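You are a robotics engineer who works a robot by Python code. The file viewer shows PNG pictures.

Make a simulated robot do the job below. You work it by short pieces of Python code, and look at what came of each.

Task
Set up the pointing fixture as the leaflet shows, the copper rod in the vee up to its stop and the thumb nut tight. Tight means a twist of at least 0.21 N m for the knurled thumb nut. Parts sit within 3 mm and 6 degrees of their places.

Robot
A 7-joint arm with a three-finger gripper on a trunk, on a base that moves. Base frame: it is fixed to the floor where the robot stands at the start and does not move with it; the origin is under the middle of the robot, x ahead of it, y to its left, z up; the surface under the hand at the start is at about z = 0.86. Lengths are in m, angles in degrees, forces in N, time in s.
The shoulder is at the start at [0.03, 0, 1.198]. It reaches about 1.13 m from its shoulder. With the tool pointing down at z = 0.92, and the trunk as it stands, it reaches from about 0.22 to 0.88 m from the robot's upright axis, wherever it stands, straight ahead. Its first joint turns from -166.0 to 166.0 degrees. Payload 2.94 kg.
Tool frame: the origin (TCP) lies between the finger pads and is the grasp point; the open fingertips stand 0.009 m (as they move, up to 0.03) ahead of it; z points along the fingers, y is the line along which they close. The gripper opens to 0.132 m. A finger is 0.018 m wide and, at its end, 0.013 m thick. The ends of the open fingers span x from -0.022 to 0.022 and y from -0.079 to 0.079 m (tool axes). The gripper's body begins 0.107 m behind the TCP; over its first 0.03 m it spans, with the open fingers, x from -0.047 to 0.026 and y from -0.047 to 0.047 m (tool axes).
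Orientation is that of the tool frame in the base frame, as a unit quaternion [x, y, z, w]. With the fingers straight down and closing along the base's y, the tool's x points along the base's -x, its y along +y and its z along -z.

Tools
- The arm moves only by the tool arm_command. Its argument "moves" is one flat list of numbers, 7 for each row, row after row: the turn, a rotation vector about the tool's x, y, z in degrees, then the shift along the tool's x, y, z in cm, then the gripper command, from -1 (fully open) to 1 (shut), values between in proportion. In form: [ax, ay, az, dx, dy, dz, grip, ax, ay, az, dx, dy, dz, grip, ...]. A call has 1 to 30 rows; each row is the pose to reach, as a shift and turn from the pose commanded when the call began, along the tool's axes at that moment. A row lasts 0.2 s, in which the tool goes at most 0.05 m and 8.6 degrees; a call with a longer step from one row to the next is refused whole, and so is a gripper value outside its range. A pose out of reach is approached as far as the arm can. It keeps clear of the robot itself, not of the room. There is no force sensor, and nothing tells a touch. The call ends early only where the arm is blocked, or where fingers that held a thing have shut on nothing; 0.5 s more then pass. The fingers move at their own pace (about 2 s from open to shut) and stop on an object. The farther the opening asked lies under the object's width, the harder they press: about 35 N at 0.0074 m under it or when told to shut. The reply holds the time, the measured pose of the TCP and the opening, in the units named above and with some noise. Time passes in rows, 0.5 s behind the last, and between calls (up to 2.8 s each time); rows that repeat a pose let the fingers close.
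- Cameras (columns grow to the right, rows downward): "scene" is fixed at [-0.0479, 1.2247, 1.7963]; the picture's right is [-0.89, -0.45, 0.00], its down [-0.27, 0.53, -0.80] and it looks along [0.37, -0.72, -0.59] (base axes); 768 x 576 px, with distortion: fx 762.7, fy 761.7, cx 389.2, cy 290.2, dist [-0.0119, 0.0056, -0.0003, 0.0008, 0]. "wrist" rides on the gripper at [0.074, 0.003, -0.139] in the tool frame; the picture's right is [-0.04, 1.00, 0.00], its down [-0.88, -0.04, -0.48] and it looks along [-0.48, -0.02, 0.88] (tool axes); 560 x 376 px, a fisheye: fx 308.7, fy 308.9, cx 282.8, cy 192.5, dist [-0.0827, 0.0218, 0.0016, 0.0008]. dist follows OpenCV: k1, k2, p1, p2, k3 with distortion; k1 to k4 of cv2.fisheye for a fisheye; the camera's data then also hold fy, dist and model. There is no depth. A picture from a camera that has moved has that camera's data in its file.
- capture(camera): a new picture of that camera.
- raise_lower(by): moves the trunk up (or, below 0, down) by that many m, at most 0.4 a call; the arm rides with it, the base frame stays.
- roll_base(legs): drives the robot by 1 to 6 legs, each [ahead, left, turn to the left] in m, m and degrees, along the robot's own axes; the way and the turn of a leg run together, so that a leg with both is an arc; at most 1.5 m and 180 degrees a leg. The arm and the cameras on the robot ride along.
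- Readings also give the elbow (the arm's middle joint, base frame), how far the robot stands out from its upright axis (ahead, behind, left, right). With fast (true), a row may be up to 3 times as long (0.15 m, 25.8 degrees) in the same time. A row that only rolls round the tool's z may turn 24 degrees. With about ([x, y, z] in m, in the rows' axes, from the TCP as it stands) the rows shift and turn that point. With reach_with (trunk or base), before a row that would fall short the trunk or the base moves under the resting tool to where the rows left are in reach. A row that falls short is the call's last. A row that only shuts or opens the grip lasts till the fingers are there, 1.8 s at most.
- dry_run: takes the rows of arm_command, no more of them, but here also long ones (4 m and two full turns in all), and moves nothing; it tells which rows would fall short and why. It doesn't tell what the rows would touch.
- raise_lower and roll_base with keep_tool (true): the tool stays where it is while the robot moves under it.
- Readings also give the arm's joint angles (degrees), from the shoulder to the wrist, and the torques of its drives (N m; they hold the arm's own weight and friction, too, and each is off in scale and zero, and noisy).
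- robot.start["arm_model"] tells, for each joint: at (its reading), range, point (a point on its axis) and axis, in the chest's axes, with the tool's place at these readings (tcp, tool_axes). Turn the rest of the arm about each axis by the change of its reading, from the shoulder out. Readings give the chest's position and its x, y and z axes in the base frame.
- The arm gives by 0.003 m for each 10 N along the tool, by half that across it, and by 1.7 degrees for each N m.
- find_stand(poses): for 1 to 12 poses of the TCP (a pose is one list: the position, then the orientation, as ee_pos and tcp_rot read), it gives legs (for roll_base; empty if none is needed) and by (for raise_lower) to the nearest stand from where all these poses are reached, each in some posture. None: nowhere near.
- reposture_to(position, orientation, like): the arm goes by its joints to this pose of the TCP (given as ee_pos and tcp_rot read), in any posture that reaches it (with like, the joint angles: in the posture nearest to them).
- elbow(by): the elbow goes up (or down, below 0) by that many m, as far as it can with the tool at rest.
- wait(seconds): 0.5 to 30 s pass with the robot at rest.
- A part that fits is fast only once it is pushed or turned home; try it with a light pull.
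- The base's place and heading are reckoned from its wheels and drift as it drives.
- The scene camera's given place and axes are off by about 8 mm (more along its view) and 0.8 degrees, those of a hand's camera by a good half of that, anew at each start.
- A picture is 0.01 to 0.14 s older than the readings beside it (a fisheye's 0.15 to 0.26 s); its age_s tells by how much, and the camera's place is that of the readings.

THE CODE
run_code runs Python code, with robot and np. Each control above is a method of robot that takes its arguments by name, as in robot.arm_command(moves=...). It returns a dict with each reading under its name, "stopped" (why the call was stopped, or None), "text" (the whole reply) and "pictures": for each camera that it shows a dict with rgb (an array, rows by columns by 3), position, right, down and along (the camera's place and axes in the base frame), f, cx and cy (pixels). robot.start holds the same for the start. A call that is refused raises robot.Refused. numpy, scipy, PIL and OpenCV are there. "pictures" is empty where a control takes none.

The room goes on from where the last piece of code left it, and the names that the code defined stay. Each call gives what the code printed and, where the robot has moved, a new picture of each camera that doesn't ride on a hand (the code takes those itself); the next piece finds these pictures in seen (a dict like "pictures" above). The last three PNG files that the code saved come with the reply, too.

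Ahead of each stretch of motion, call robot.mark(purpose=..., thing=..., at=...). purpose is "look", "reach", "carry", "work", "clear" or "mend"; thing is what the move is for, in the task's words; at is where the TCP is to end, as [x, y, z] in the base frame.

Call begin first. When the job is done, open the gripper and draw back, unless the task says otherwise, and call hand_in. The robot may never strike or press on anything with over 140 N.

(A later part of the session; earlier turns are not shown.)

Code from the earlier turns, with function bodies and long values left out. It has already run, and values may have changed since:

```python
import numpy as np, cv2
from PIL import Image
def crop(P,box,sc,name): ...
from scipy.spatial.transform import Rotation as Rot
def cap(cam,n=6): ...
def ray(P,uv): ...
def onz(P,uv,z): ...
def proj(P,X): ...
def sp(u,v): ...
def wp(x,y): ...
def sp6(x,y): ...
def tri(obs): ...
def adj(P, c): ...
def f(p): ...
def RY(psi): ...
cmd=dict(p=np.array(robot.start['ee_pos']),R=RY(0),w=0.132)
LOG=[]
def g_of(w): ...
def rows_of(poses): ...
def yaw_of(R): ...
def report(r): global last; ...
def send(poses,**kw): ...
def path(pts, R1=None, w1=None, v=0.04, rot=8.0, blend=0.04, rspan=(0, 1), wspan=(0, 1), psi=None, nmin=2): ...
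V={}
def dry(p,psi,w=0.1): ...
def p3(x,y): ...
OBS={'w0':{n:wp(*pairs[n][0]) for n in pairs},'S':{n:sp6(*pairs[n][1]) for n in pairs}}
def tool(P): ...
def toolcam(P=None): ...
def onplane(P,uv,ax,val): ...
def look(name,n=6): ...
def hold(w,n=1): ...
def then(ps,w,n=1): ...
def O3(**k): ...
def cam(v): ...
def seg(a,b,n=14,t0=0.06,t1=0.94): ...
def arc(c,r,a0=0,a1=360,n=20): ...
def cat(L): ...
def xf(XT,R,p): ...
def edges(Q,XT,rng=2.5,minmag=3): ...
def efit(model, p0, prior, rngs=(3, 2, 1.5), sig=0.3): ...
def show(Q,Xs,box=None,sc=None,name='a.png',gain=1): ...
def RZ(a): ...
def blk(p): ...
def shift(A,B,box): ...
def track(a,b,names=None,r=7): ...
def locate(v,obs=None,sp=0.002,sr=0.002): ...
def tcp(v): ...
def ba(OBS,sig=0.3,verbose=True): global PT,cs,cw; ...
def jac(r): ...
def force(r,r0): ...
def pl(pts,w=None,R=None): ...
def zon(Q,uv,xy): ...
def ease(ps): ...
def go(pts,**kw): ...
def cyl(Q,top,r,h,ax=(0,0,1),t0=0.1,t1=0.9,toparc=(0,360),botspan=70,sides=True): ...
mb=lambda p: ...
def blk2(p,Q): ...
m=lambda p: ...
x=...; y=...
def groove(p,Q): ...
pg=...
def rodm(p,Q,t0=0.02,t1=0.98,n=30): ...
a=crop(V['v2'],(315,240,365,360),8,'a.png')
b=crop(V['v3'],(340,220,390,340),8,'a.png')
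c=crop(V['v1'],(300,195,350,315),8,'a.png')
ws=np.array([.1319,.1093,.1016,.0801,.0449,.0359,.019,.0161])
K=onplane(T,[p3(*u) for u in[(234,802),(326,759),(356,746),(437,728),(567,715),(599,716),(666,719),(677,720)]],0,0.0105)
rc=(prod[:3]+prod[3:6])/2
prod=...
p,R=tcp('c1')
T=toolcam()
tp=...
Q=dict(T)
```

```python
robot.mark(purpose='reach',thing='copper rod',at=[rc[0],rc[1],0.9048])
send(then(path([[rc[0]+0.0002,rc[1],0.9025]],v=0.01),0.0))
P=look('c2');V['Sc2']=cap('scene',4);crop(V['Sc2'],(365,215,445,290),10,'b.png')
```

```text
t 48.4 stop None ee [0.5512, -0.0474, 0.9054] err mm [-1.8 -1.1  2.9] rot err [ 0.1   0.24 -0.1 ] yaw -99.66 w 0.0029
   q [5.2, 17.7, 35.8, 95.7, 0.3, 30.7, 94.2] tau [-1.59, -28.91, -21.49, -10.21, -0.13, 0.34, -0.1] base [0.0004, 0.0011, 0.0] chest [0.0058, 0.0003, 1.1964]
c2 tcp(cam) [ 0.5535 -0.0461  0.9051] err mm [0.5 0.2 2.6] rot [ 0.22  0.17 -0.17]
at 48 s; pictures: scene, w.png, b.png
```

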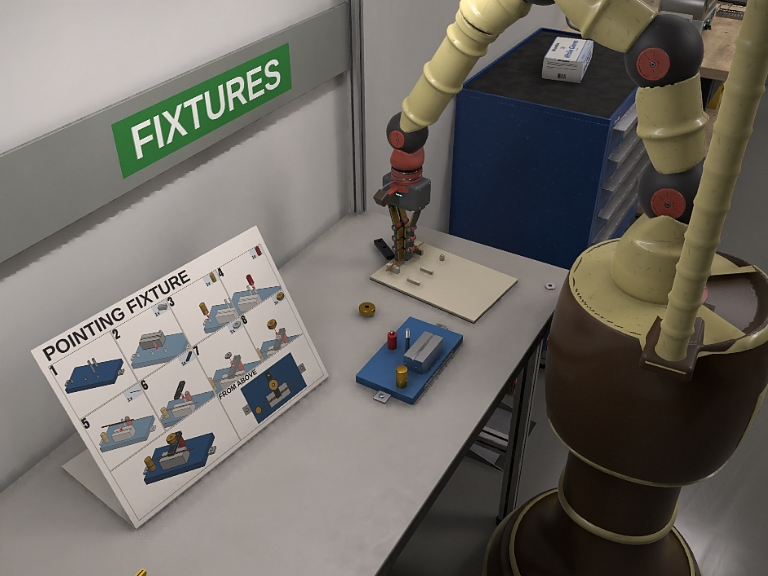

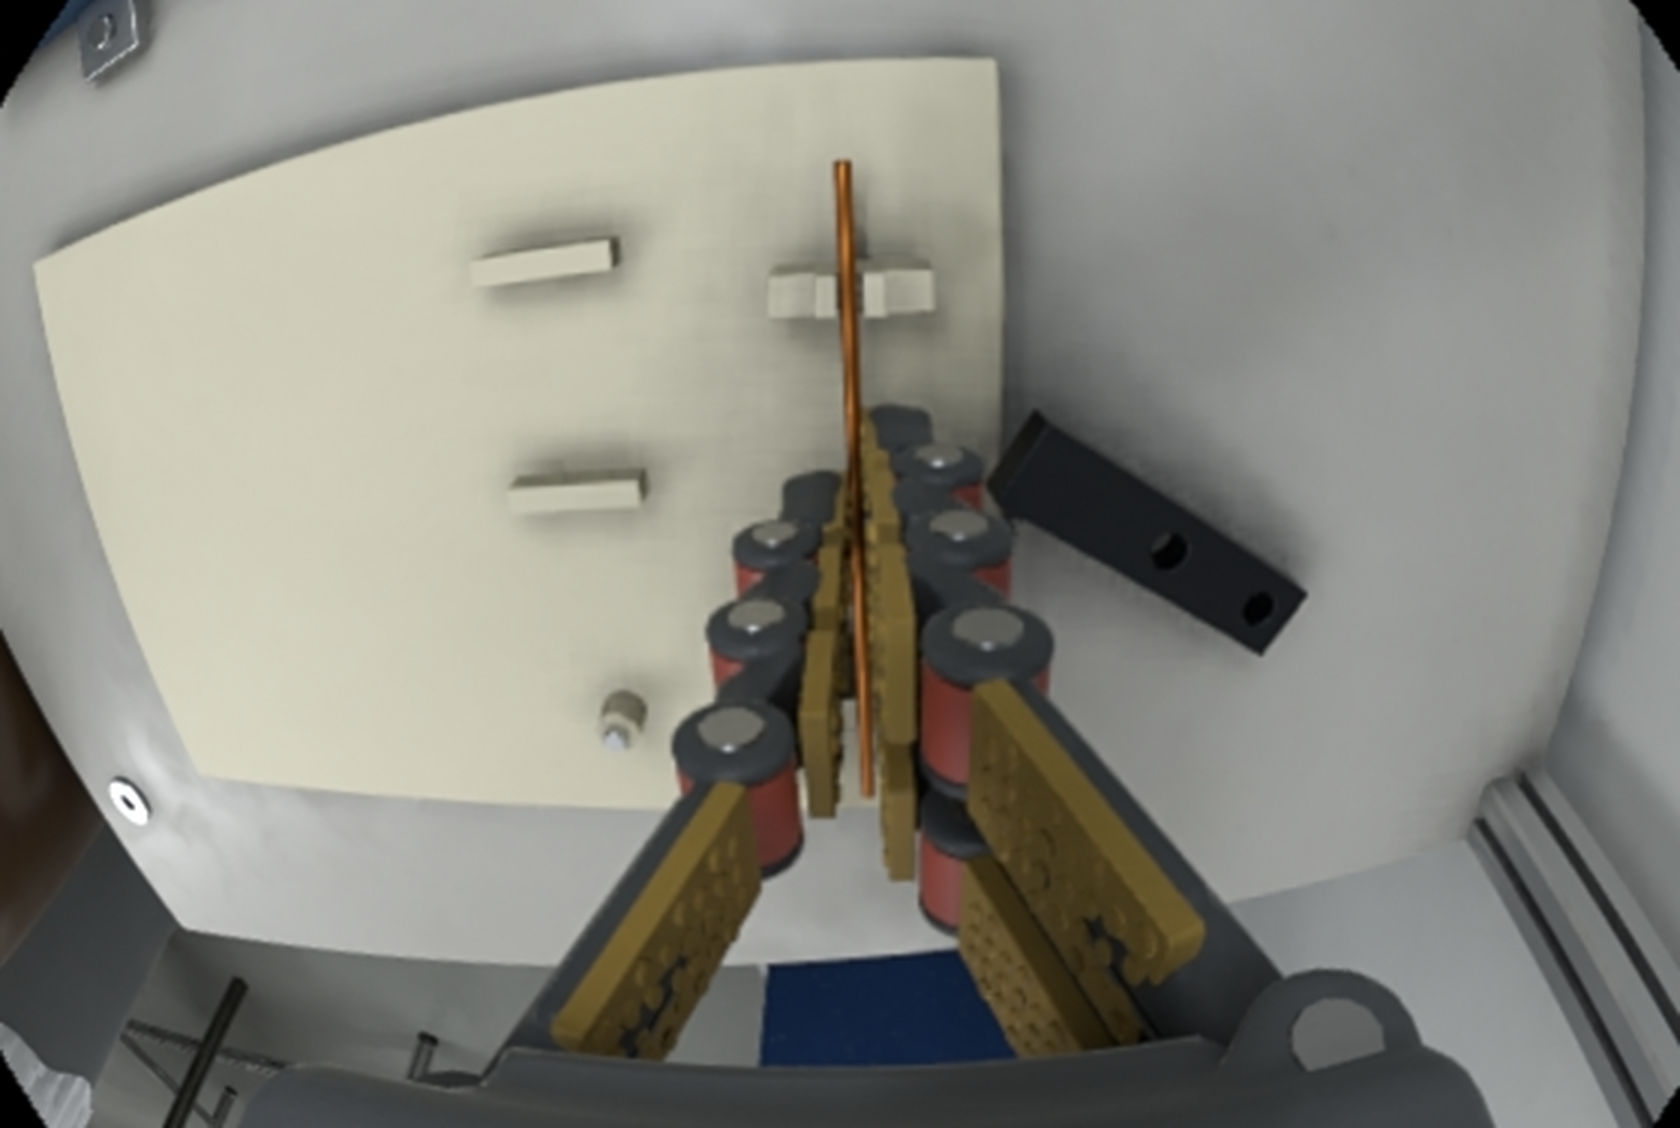

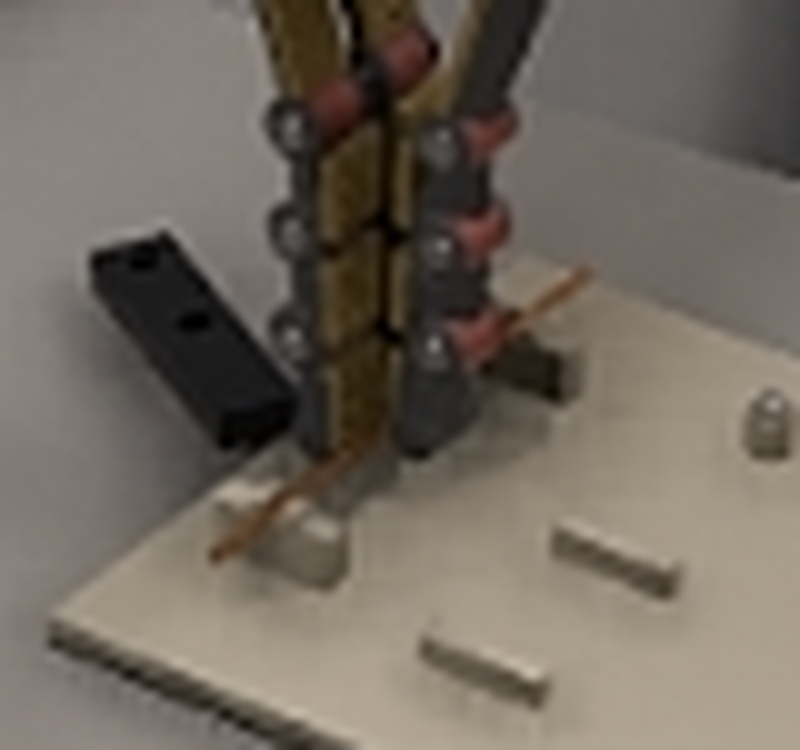

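```python
OBS['c2']=O3(matB=(996,59),matC=(200,774),washer=(129,802),ball=(616,738),sh1=(1169,551),sh2=(1258,608),bolt1=(101,31))
locate('c2')
robot.mark(purpose='carry',thing='copper rod',at=[0.3783,0.241,0.9325])
go([[rc[0]+0.0002,rc[1],0.98],[0.3786,0.2365,0.98],[0.3786,0.2365,0.935]],psi=-93.7,v=0.045,blend=0.026,rspan=(0.15,0.85))
P=look('c3');V['Sc3']=cap('scene',4);crop(V['Sc3'],(370,310,460,400),10,'b.png')
```

```text
c2 tcp [ 0.5522 -0.046   0.9045] vs cmd mm [-0.77  0.28  1.99] rot [ 0.26  0.23 -0.08] res 0.3957637576956081
14 rows
t 51.7 stop None ee [0.3781, 0.2376, 0.9374] err mm [-0.5  1.1  2.4] rot err [-0.16  0.01  0.05] yaw -93.65 w 0.0029
   q [-34.2, 4.2, 38.1, 111.6, 0.0, 26.0, 127.9] tau [-1.54, -23.28, -18.66, -9.76, -0.06, 0.36, -0.21] base [0.0004, 0.0011, 0.0] chest [0.0037, 0.0037, 1.1989]
c3 tcp(cam) [0.379  0.2379 0.9357] err mm [0.4 1.4 0.7] rot [ 0.12  0.09 -0.09]
at 52 s; pictures: scene, w.png, b.png
```

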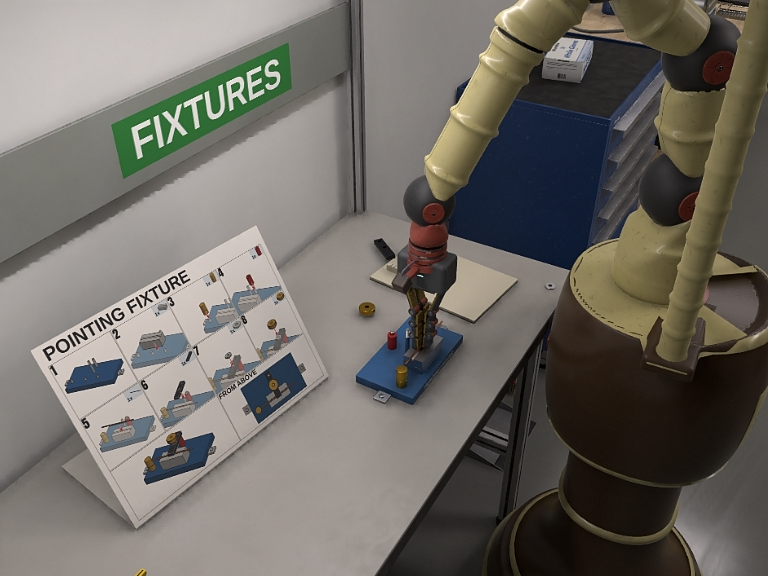

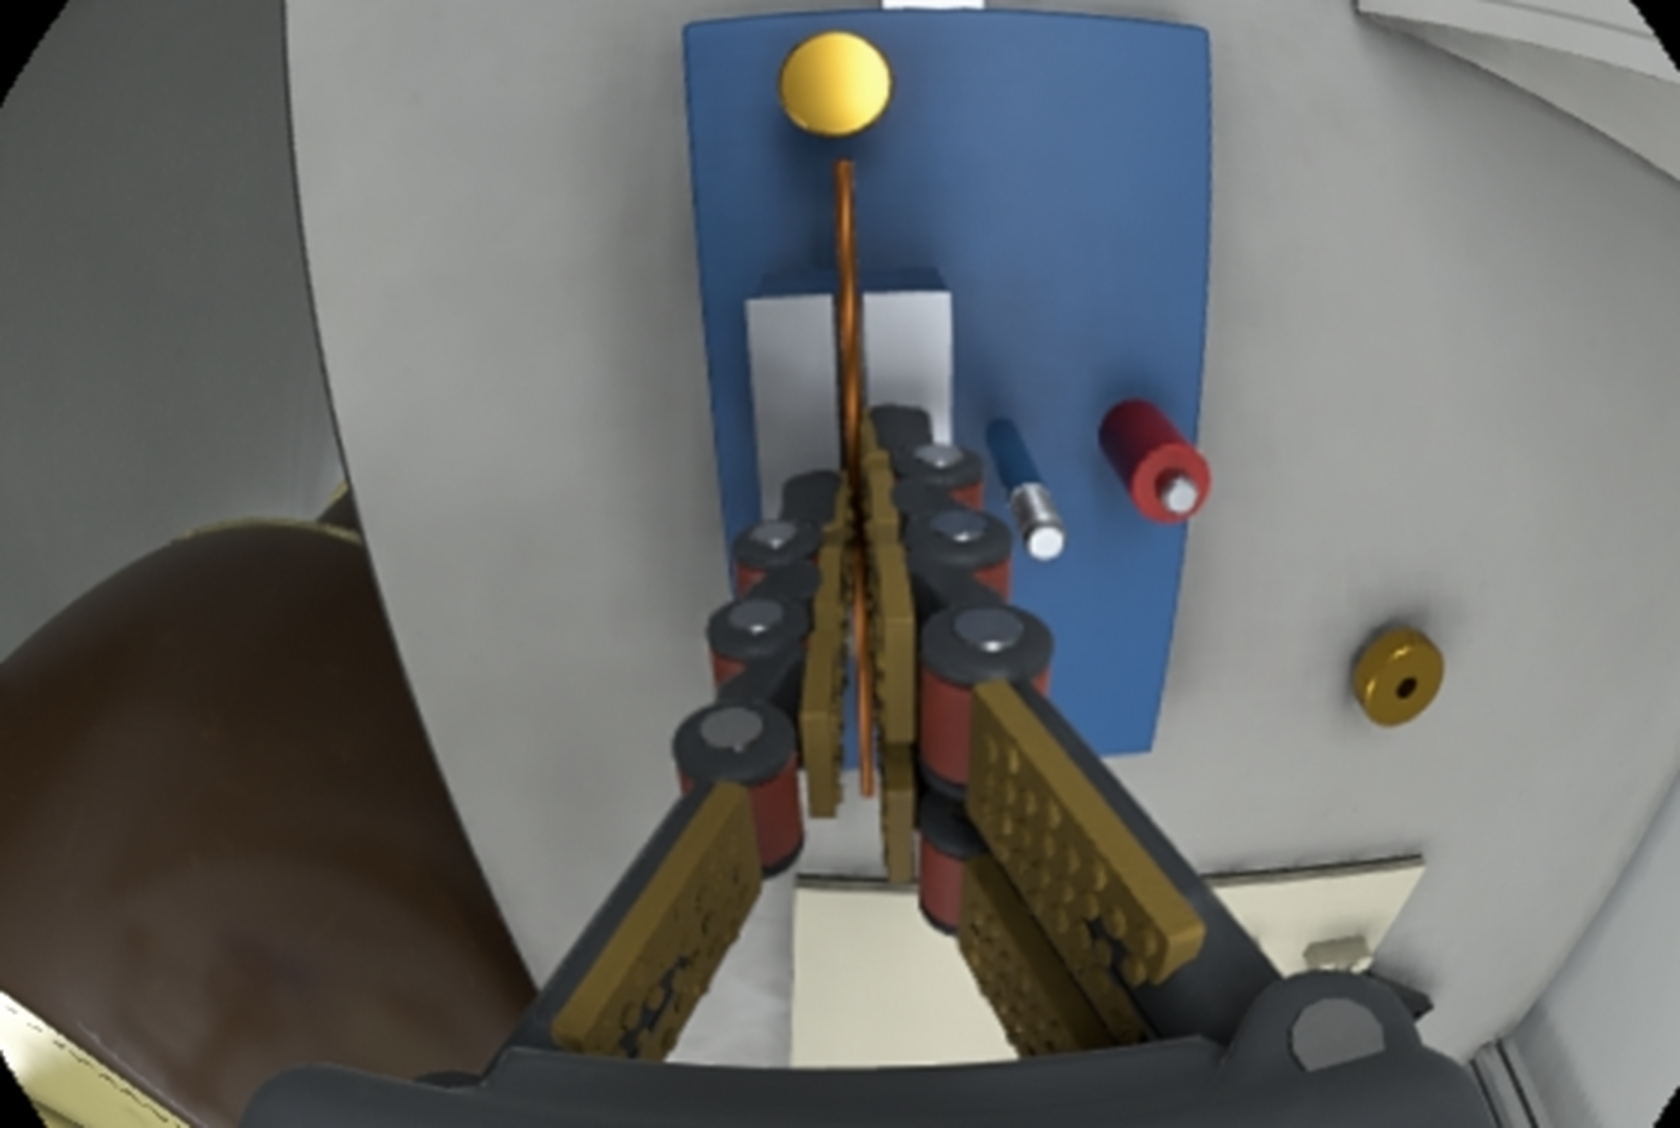

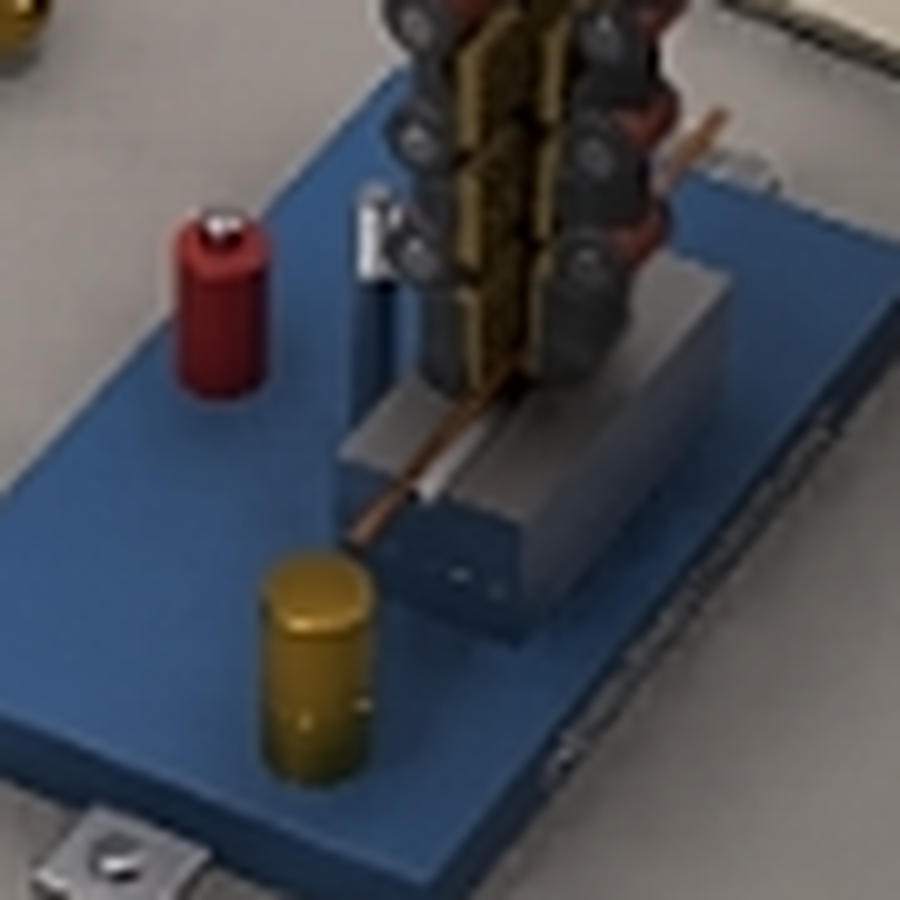

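```python
OBS['c3']=O3(pNp=(683,24),pFp=(1209,30),pFm=(1151,751),stud=(1045,542),heel=(1181,497),nut=(1406,687),matB=(1425,864))
locate('c3');Q=cam('c3');p,R=tcp('c3')
zr=p[2]-0.0237
e=onz(Q,[p3(845,160),p3(867.5,795)],zr);print(e,np.linalg.norm(e[0]-e[1]))
ps=efit(lambda q:[(Q,arc([q[0],q[1],0.9125],q[2]))],[.3829,.3208,.0097],[.002]*3)
G=lambda X:(np.array(X)-pg[:3])@RZ(pg[3])
print('rod ends in groove frame',G(e),'stop',G([ps[0],ps[1],0.9125]),'groove edge',G(onz(Q,[p3(832,295),p3(863,293)],0.9054)))
gap=G([ps[0],ps[1],0])[1]-0.010-G(e)[0,1];print('gap',gap)
d=RZ(pg[3])@np.array([-G(e)[:,0].mean(),gap-0.0002,0]);d[2]=0.9332-p[2];print(d)
assert np.linalg.norm(d)<0.008
r0=last;a=cmd['p'].copy()
robot.mark(purpose='carry',thing='copper rod',at=[float(v) for v in p+d])
r=send(pl([a+d*[.6,.3,.55],a+d*[1,.6,.9],a+d*[1,.9,1],a+d]));force(r,r0)
P=look('c4');crop(P,(250,5,320,110),9,'a.png');V['Sc4']=cap('scene',4);crop(V['Sc4'],(370,310,460,400),10,'b.png')
```

```text
c3 tcp [0.3783 0.238  0.9372] vs cmd mm [-0.32  1.48  2.17] rot [-0.25  0.1  -0.19] res 0.6470541427057128
[[0.3835 0.307  0.9135]
 [0.3732 0.1668 0.9135]] 0.14064972403785253
fit [0.3833 0.3213 0.0093] sd [0.0001 0.0001 0.0001] med res px 0.19 n 20
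rod ends in groove frame [[ 0.0008  0.067   0.0081]
 [-0.0002 -0.0737  0.0081]] stop [-0.0002  0.0812  0.0071] groove edge [[-0.0028  0.0406  0.    ]
 [ 0.0029  0.0408  0.    ]]
gap 0.004193860853252046
[-0.0001  0.004  -0.004 ]
t 52.5 stop None ee [0.3778, 0.2394, 0.9353] err mm [-0.7 -1.1  4.3] rot err [-0.16  0.01  0.05] yaw -93.65 w 0.0029
   q [-34.7, 4.6, 38.2, 111.2, -0.3, 25.8, 128.6] tau [-2.84, -22.05, -18.16, -9.74, 0.17, 0.13, -0.13] base [0.0004, 0.0011, 0.0] chest [0.0033, 0.0024, 1.1987]
   force on tool [ 0.6 -2.6  2.8] moment [0.12 0.04 0.07]
c4 tcp(cam) [0.3784 0.2397 0.9347] err mm [-0.1 -0.8  3.7] rot [-0.08  0.02  0.04]
at 53 s; pictures: scene, w.png, a.png, b.png
```

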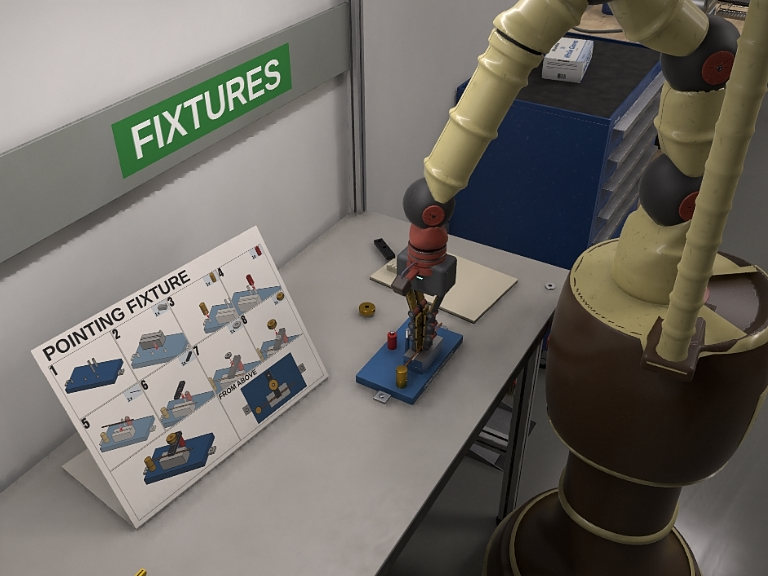

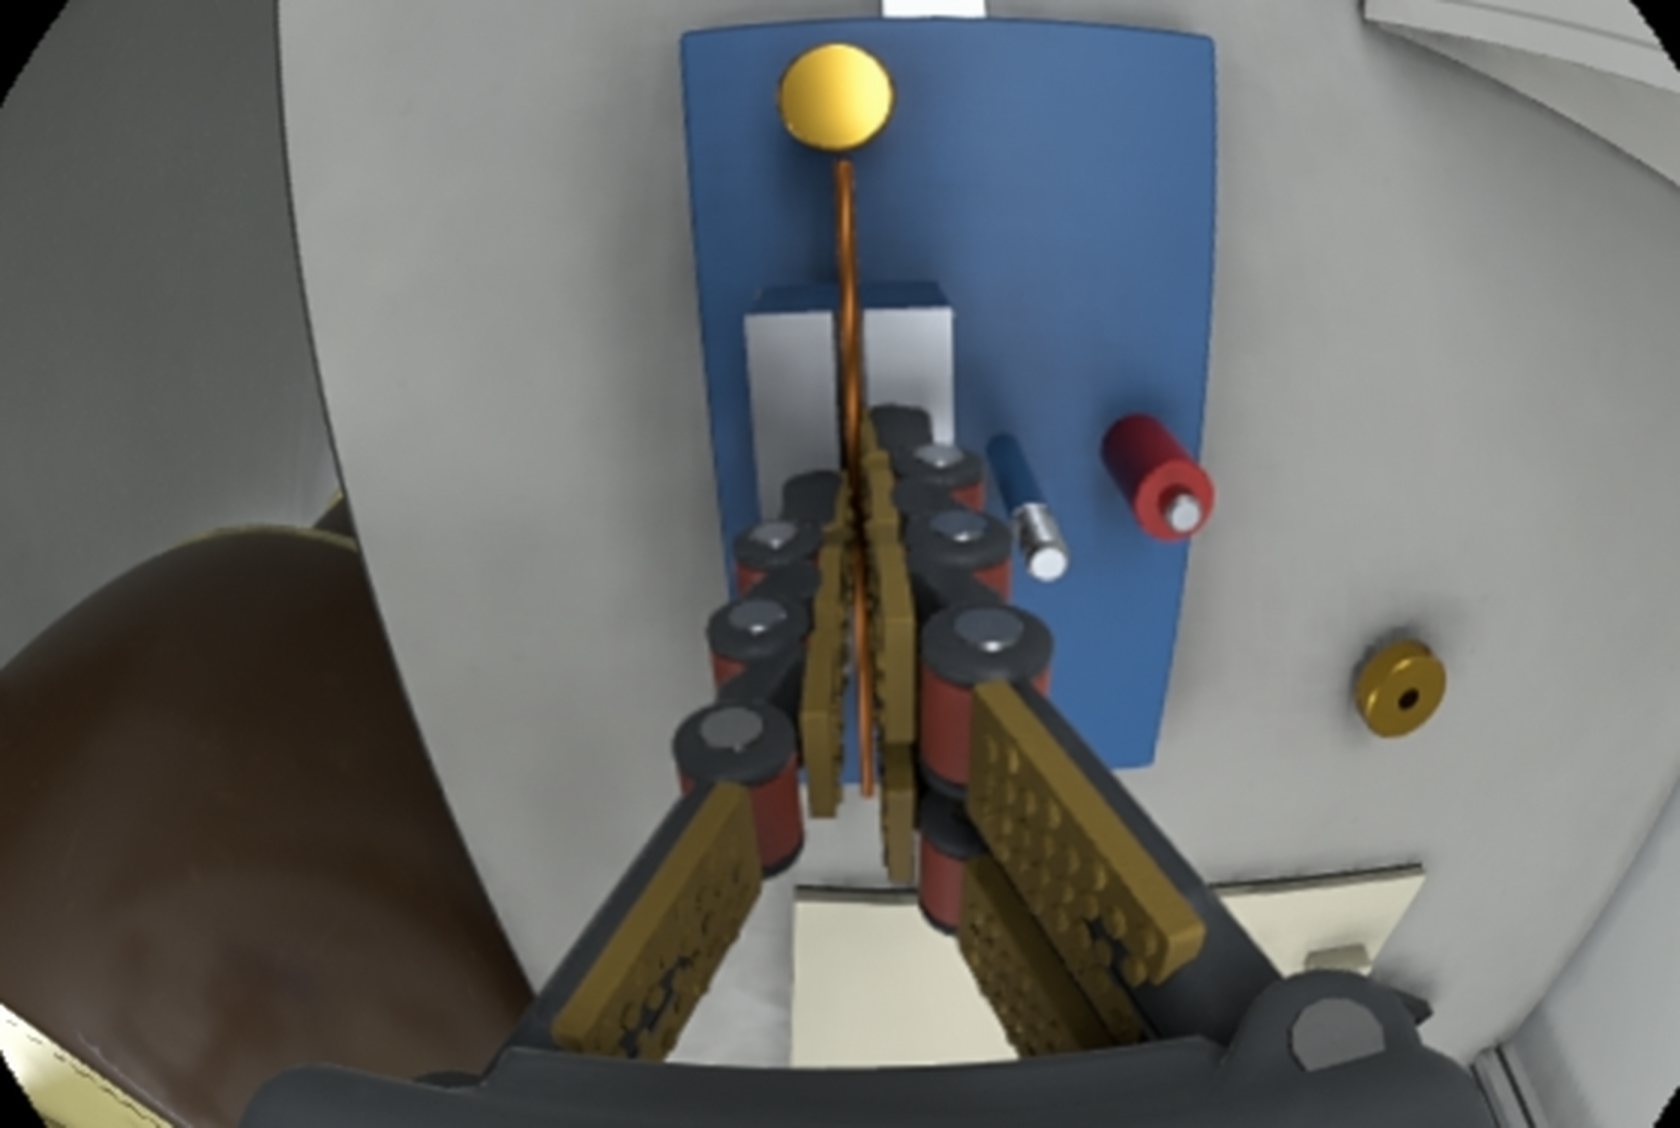

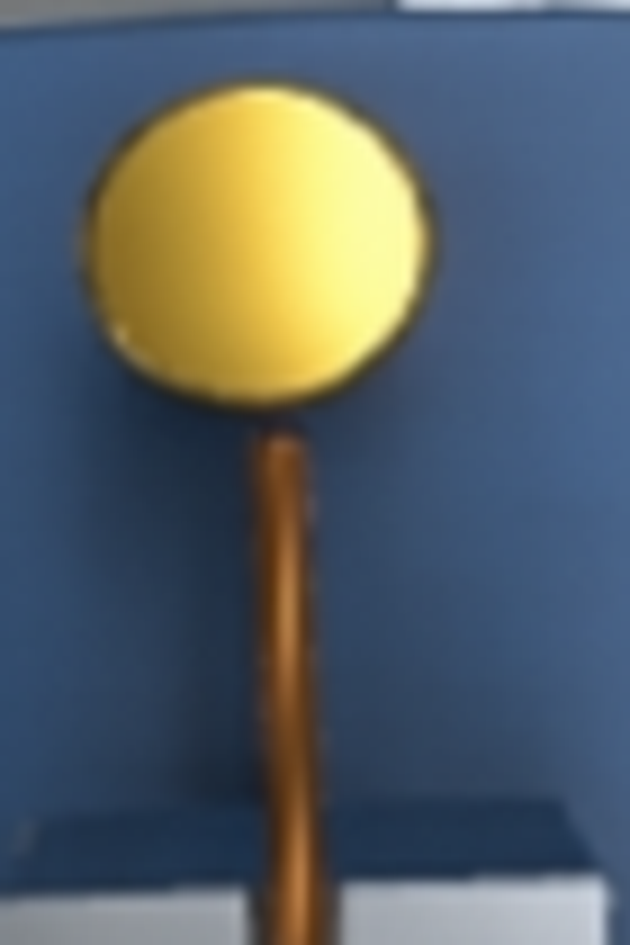

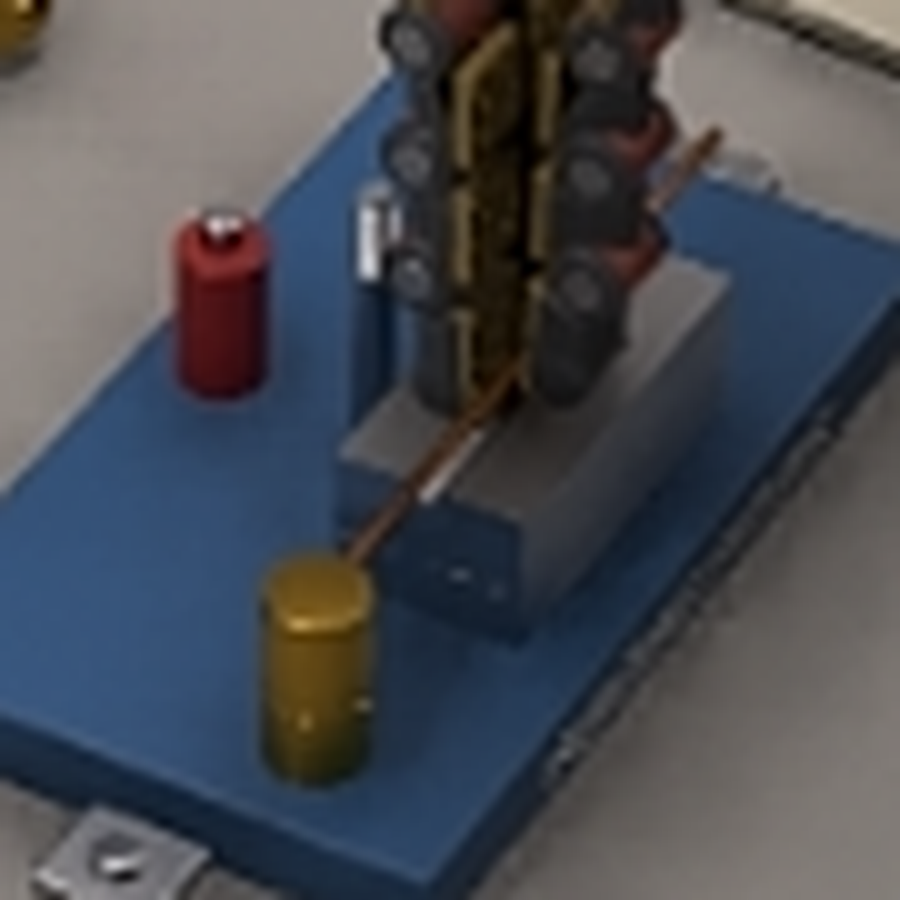

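```python
OBS['c4']=O3(pNp=(680.5,34),pFp=(1214,39),pFm=(1153,765),stud=(1048,563),heel=(1184,515),nut=(1408,699),matB=(1425,873))
locate('c4');p,R=tcp('c4')
T=toolcam()
print(onplane(T,[p3(1530,683),p3(989,627)],0,0.0235),onplane(T,[p3(234,802),p3(732,728)],0,0.0105))
for c,r in LOG[-12:]: print(r['time'],c['p'],r['joint torques'],r['chest position'])
```

```text
c4 tcp [0.3784 0.2405 0.9339] vs cmd mm [-0.16  0.04  2.89] rot [-0.19 -0.03 -0.19] res 0.7300204270042628
[[ 0.0235  0.0787 -0.0726]
 [ 0.0235  0.0149 -0.054 ]] [[ 0.0105 -0.0789 -0.0719]
 [ 0.0105 -0.0144 -0.0538]]
30.1 [0.3844 0.3207 0.92  ] [-1.1, -25.0, -19.74, -11.37, 0.15, -1.63, -0.24] [0.0021, 0.002, 1.1965]
31.2 [0.3839 0.3202 0.9228] [-1.03, -26.36, -19.87, -9.49, -0.2, 0.19, -0.2] [0.0039, 0.004, 1.1972]
34.0 [0.3358 0.0368 0.938 ] [-2.2, -15.45, -16.38, -8.1, -0.1, 0.18, -0.11] [0.0025, 0.0018, 1.1965]
36.0 [0.3353 0.0369 0.9063] [-1.5, -17.3, -16.23, -7.62, -0.11, 0.21, -0.09] [0.003, 0.0019, 1.1965]
38.3 [0.4448 0.236  0.9595] [-1.79, -24.76, -20.28, -11.6, -0.05, 0.21, -0.1] [0.0039, 0.0033, 1.1979]
39.5 [0.4434 0.2345 0.9475] [-1.54, -25.6, -20.39, -9.74, -0.14, 0.43, -0.17] [0.0043, 0.0037, 1.1979]
40.9 [0.4436 0.2346 0.914 ] [0.36, -23.21, -17.22, -8.55, -0.31, 0.38, -0.2] [0.0042, 0.0025, 1.1972]
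42.1 [0.4436 0.2346 0.9163] [-0.88, -26.32, -20.22, -9.59, -0.11, 0.21, -0.22] [0.0049, 0.0035, 1.1972]
46.3 [ 0.5528 -0.0463  0.925 ] [-1.87, -28.79, -21.7, -11.11, -0.12, 0.14, -0.04] [0.0057, 0.0003, 1.1964]
48.4 [ 0.553  -0.0463  0.9025] [-1.59, -28.91, -21.49, -10.21, -0.13, 0.34, -0.1] [0.0058, 0.0003, 1.1964]
51.7 [0.3786 0.2365 0.935 ] [-1.54, -23.28, -18.66, -9.76, -0.06, 0.36, -0.21] [0.0037, 0.0037, 1.1989]
52.5 [0.3785 0.2405 0.931 ] [-2.84, -22.05, -18.16, -9.74, 0.17, 0.13, -0.13] [0.0033, 0.0024, 1.1987]
at 53 s; pictures: none, as the robot has not moved
```

```python
a=cmd['p'].copy();d=RZ(pg[3])@np.array([0,0.0017,0])
robot.mark(purpose='work',thing='copper rod',at=[0.3785,0.242,0.934])
r=send(pl([a+d*0.8,a+d]));force(r,r0)
P=look('c5');crop(P,(250,5,320,110),9,'a.png')
```

```text
t 53.0 stop None ee [0.3779, 0.242, 0.9344] err mm [-0.8 -0.2  3.4] rot err [-0.08 -0.08  0.14] yaw -93.56 w 0.0029
   q [-34.8, 4.8, 38.2, 111.0, -0.2, 26.0, 128.6] tau [-1.81, -22.32, -17.8, -9.97, 0.31, -0.4, -0.19] base [0.0004, 0.0011, 0.0] chest [0.0031, 0.0023, 1.1987]
   force on tool [-0.9 -2.6  5. ] moment [-0.19  0.01  0.03]
c5 tcp(cam) [0.3781 0.2414 0.9332] err mm [-0.6 -0.8  2.2] rot [-0.09  0.02 -0.08]
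at 53 s; pictures: scene, w.png, a.png
```

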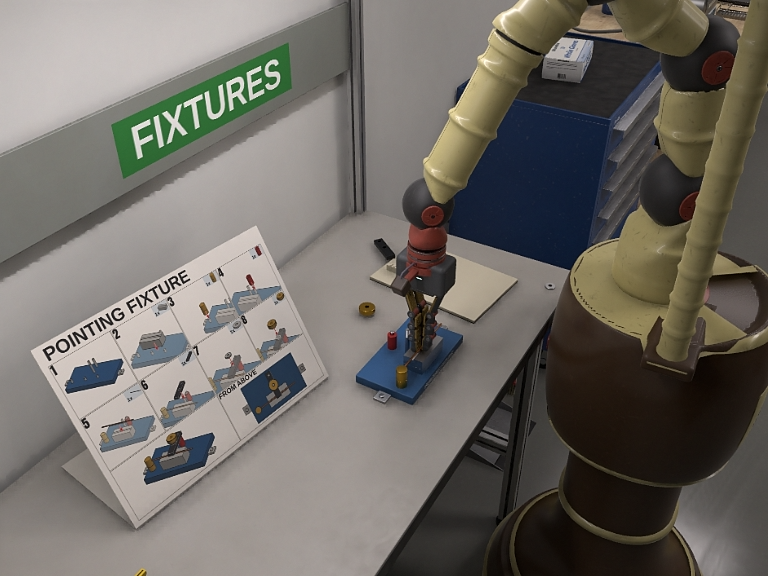

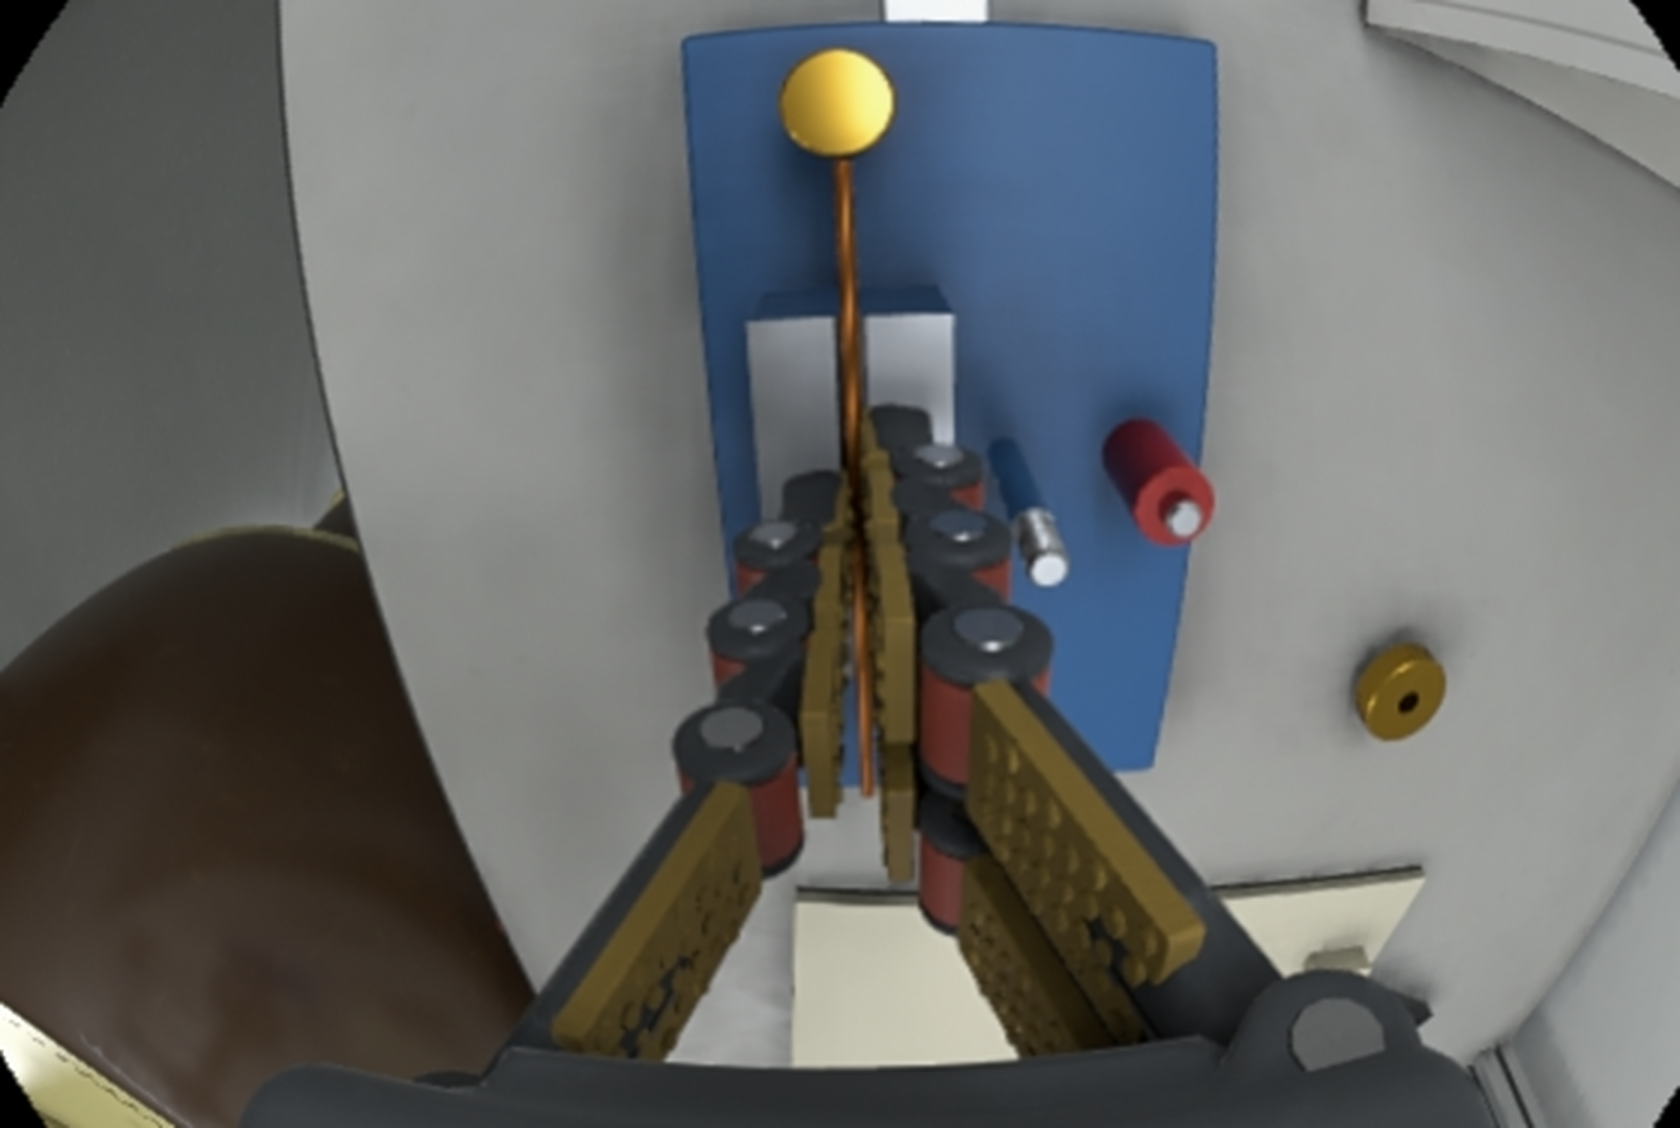

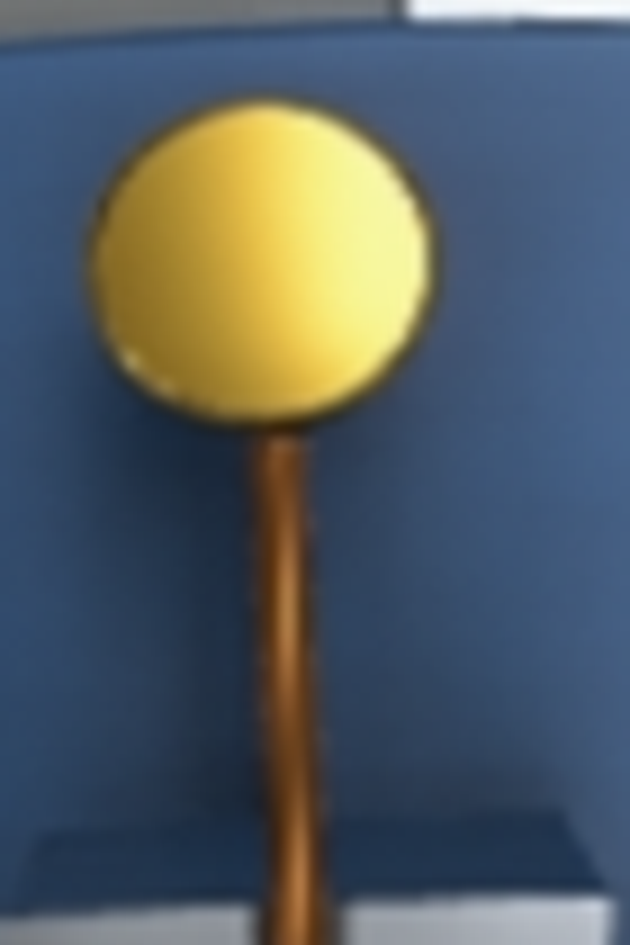

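```python
a=cmd['p'].copy()
robot.mark(purpose='clear',thing='copper rod',at=[0.3785,0.242,0.955])
send(pl([a],w=0.013)+pl([a+[0,0,z] for z in(0.004,0.012,0.018,0.0185)],w=0.013))
P=look('c6');crop(P,(250,5,320,110),9,'a.png');V['Sc6']=cap('scene',4);crop(V['Sc6'],(370,310,460,400),10,'b.png')
```

```text
t 54.8 stop None ee [0.377, 0.2431, 0.9517] err mm [-1.7  0.9  2.2] rot err [-0.08  0.08  0.14] yaw -93.56 w 0.013
   q [-34.9, 3.3, 37.0, 111.5, -0.1, 28.1, 128.6] tau [-1.62, -22.11, -20.34, -10.4, -0.26, 0.27, -0.09] base [0.0004, 0.0011, 0.0] chest [0.0035, 0.0037, 1.1984]
c6 tcp(cam) [0.379  0.244  0.9513] err mm [0.3 1.8 1.8] rot [-0.14  0.07  0.01]
at 55 s; pictures: scene, w.png, a.png, b.png
```

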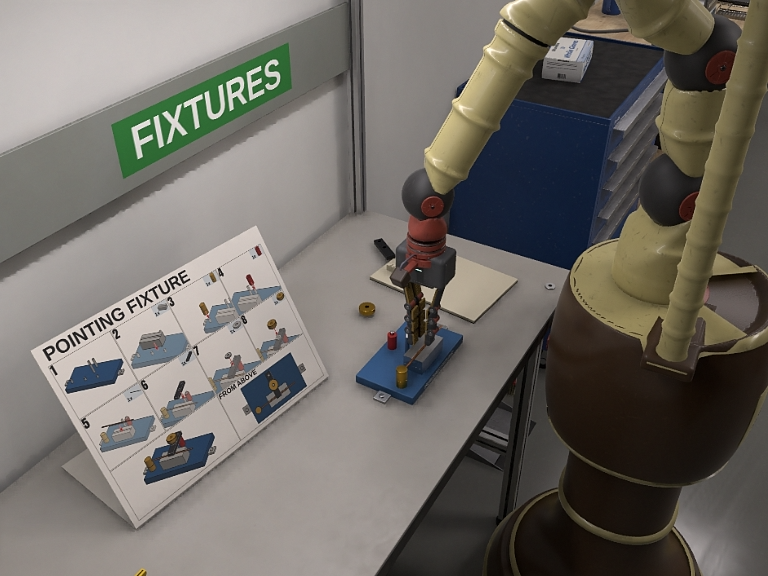

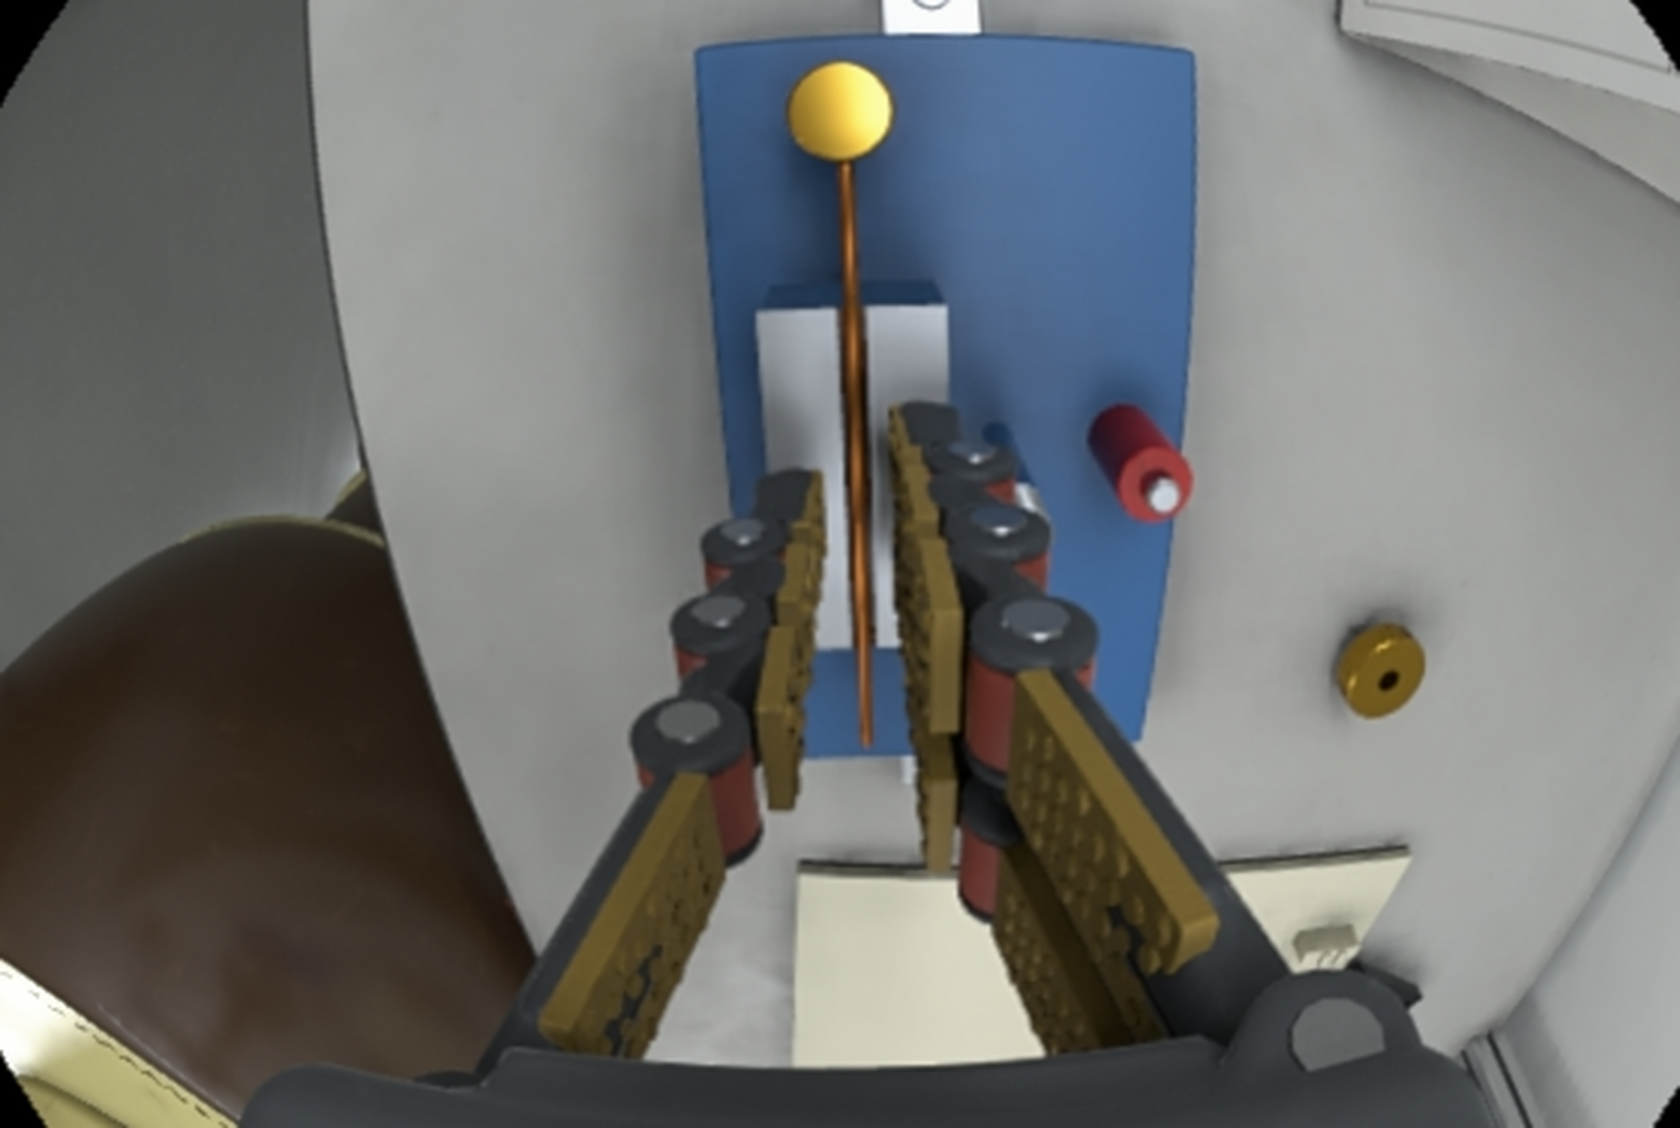

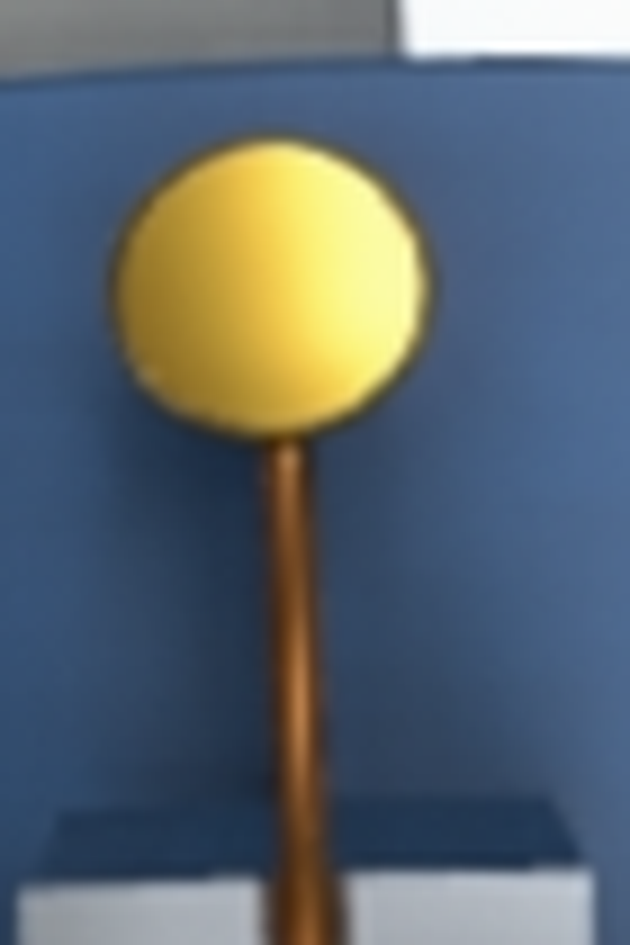

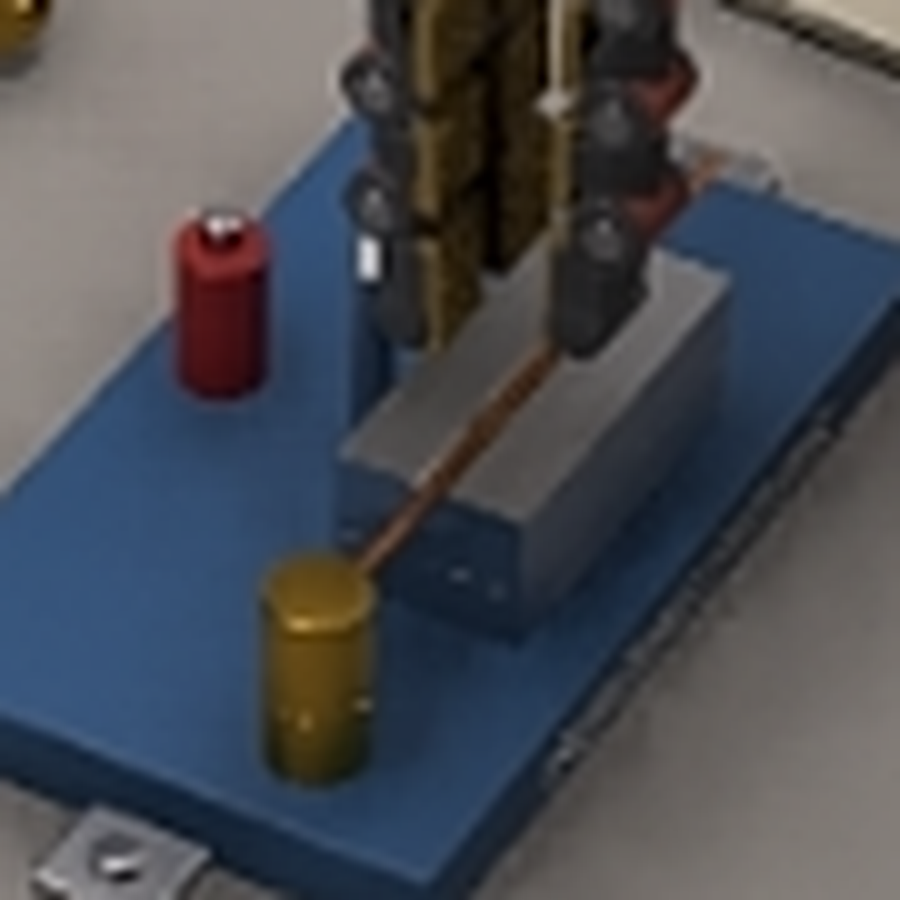

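```python
def SR(p): return Rot.from_euler('ZYX',p[3:6],degrees=True).as_matrix()
def boxedges(Q,R,o,lo,hi,n=10):
    # visible edges of a box
    c=R.T@(Q['position']-o);L=[]
    for ax in range(3):
        i,j=[k for k in range(3) if k!=ax]
        for si in(0,1):
            for sj in(0,1):
                vi=(c[i]>hi[i]) if si else (c[i]<lo[i]);vj=(c[j]>hi[j]) if sj else (c[j]<lo[j])
                if vi!=vj:
                    a=np.zeros(3);a[i]=(lo,hi)[si][i];a[j]=(lo,hi)[sj][j];b=a.copy();a[ax]=lo[ax];b[ax]=hi[ax]
                    L.append((ax,i,si,j,sj))
    return L
def strapm(p,Q,E,holes=(0,1)):
    lo=np.array([-p[6],-p[8]/2,-p[9]]);hi=np.array([p[7],p[8]/2,0]);L=[]
    for ax,i,si,j,sj in E:
        a=np.zeros(3);a[i]=(lo,hi)[si][i];a[j]=(lo,hi)[sj][j];b=a.copy();a[ax]=lo[ax];b[ax]=hi[ax]
        L.append(seg(a,b,(16,6,3)[ax],*((.05,.95),(.15,.85),(.3,.7))[ax]))
    for h in holes: L.append(arc((h*p[11],0,0),p[10],n=16))
    return [(Q,xf(cat(L),SR(p),p[:3]))]
ps0=np.r_[PT['sh1'],-42.1,5,0,0.041,0.043,0.018,0.009,0.0045,0.032]
vs=('c1','c2','v1','v2','v3','v4');Qs=[cam(v) for v in vs]
def vis(p,Q): return boxedges(Q,SR(p),p[:3],np.array([-p[6],-p[8]/2,-p[9]]),np.array([p[7],p[8]/2,0]))
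Es=[vis(ps0,Q) for Q in Qs]
m=lambda p:sum([strapm(p,Q,E) for Q,E in zip(Qs,Es)],[])
pS=efit(m,ps0,[.002]*3+[2,3,3]+[.003]*4+[.001,.001],rngs=(4,3,2,1.5))
show(Qs[1],[m(pS)[1][1][0]],gain=1.8);show(Qs[3],[m(pS)[3][1][0]],name='b.png',gain=1.8)
```

```text
fit [  0.6165  -0.0708   0.8715 -42.3092   5.2985  -3.8003   0.0415   0.0429
   0.0191   0.0098   0.0042   0.0319] sd [0.     0.0001 0.     0.0684 0.0948 0.425  0.0001 0.0001 0.0001 0.0001
 0.     0.0001] med res px 0.16 n 472
a.png box (313, 124, 448, 231) sc 8
b.png box (194, 246, 320, 333) sc 10
at 55 s; pictures: a.png, b.png
```

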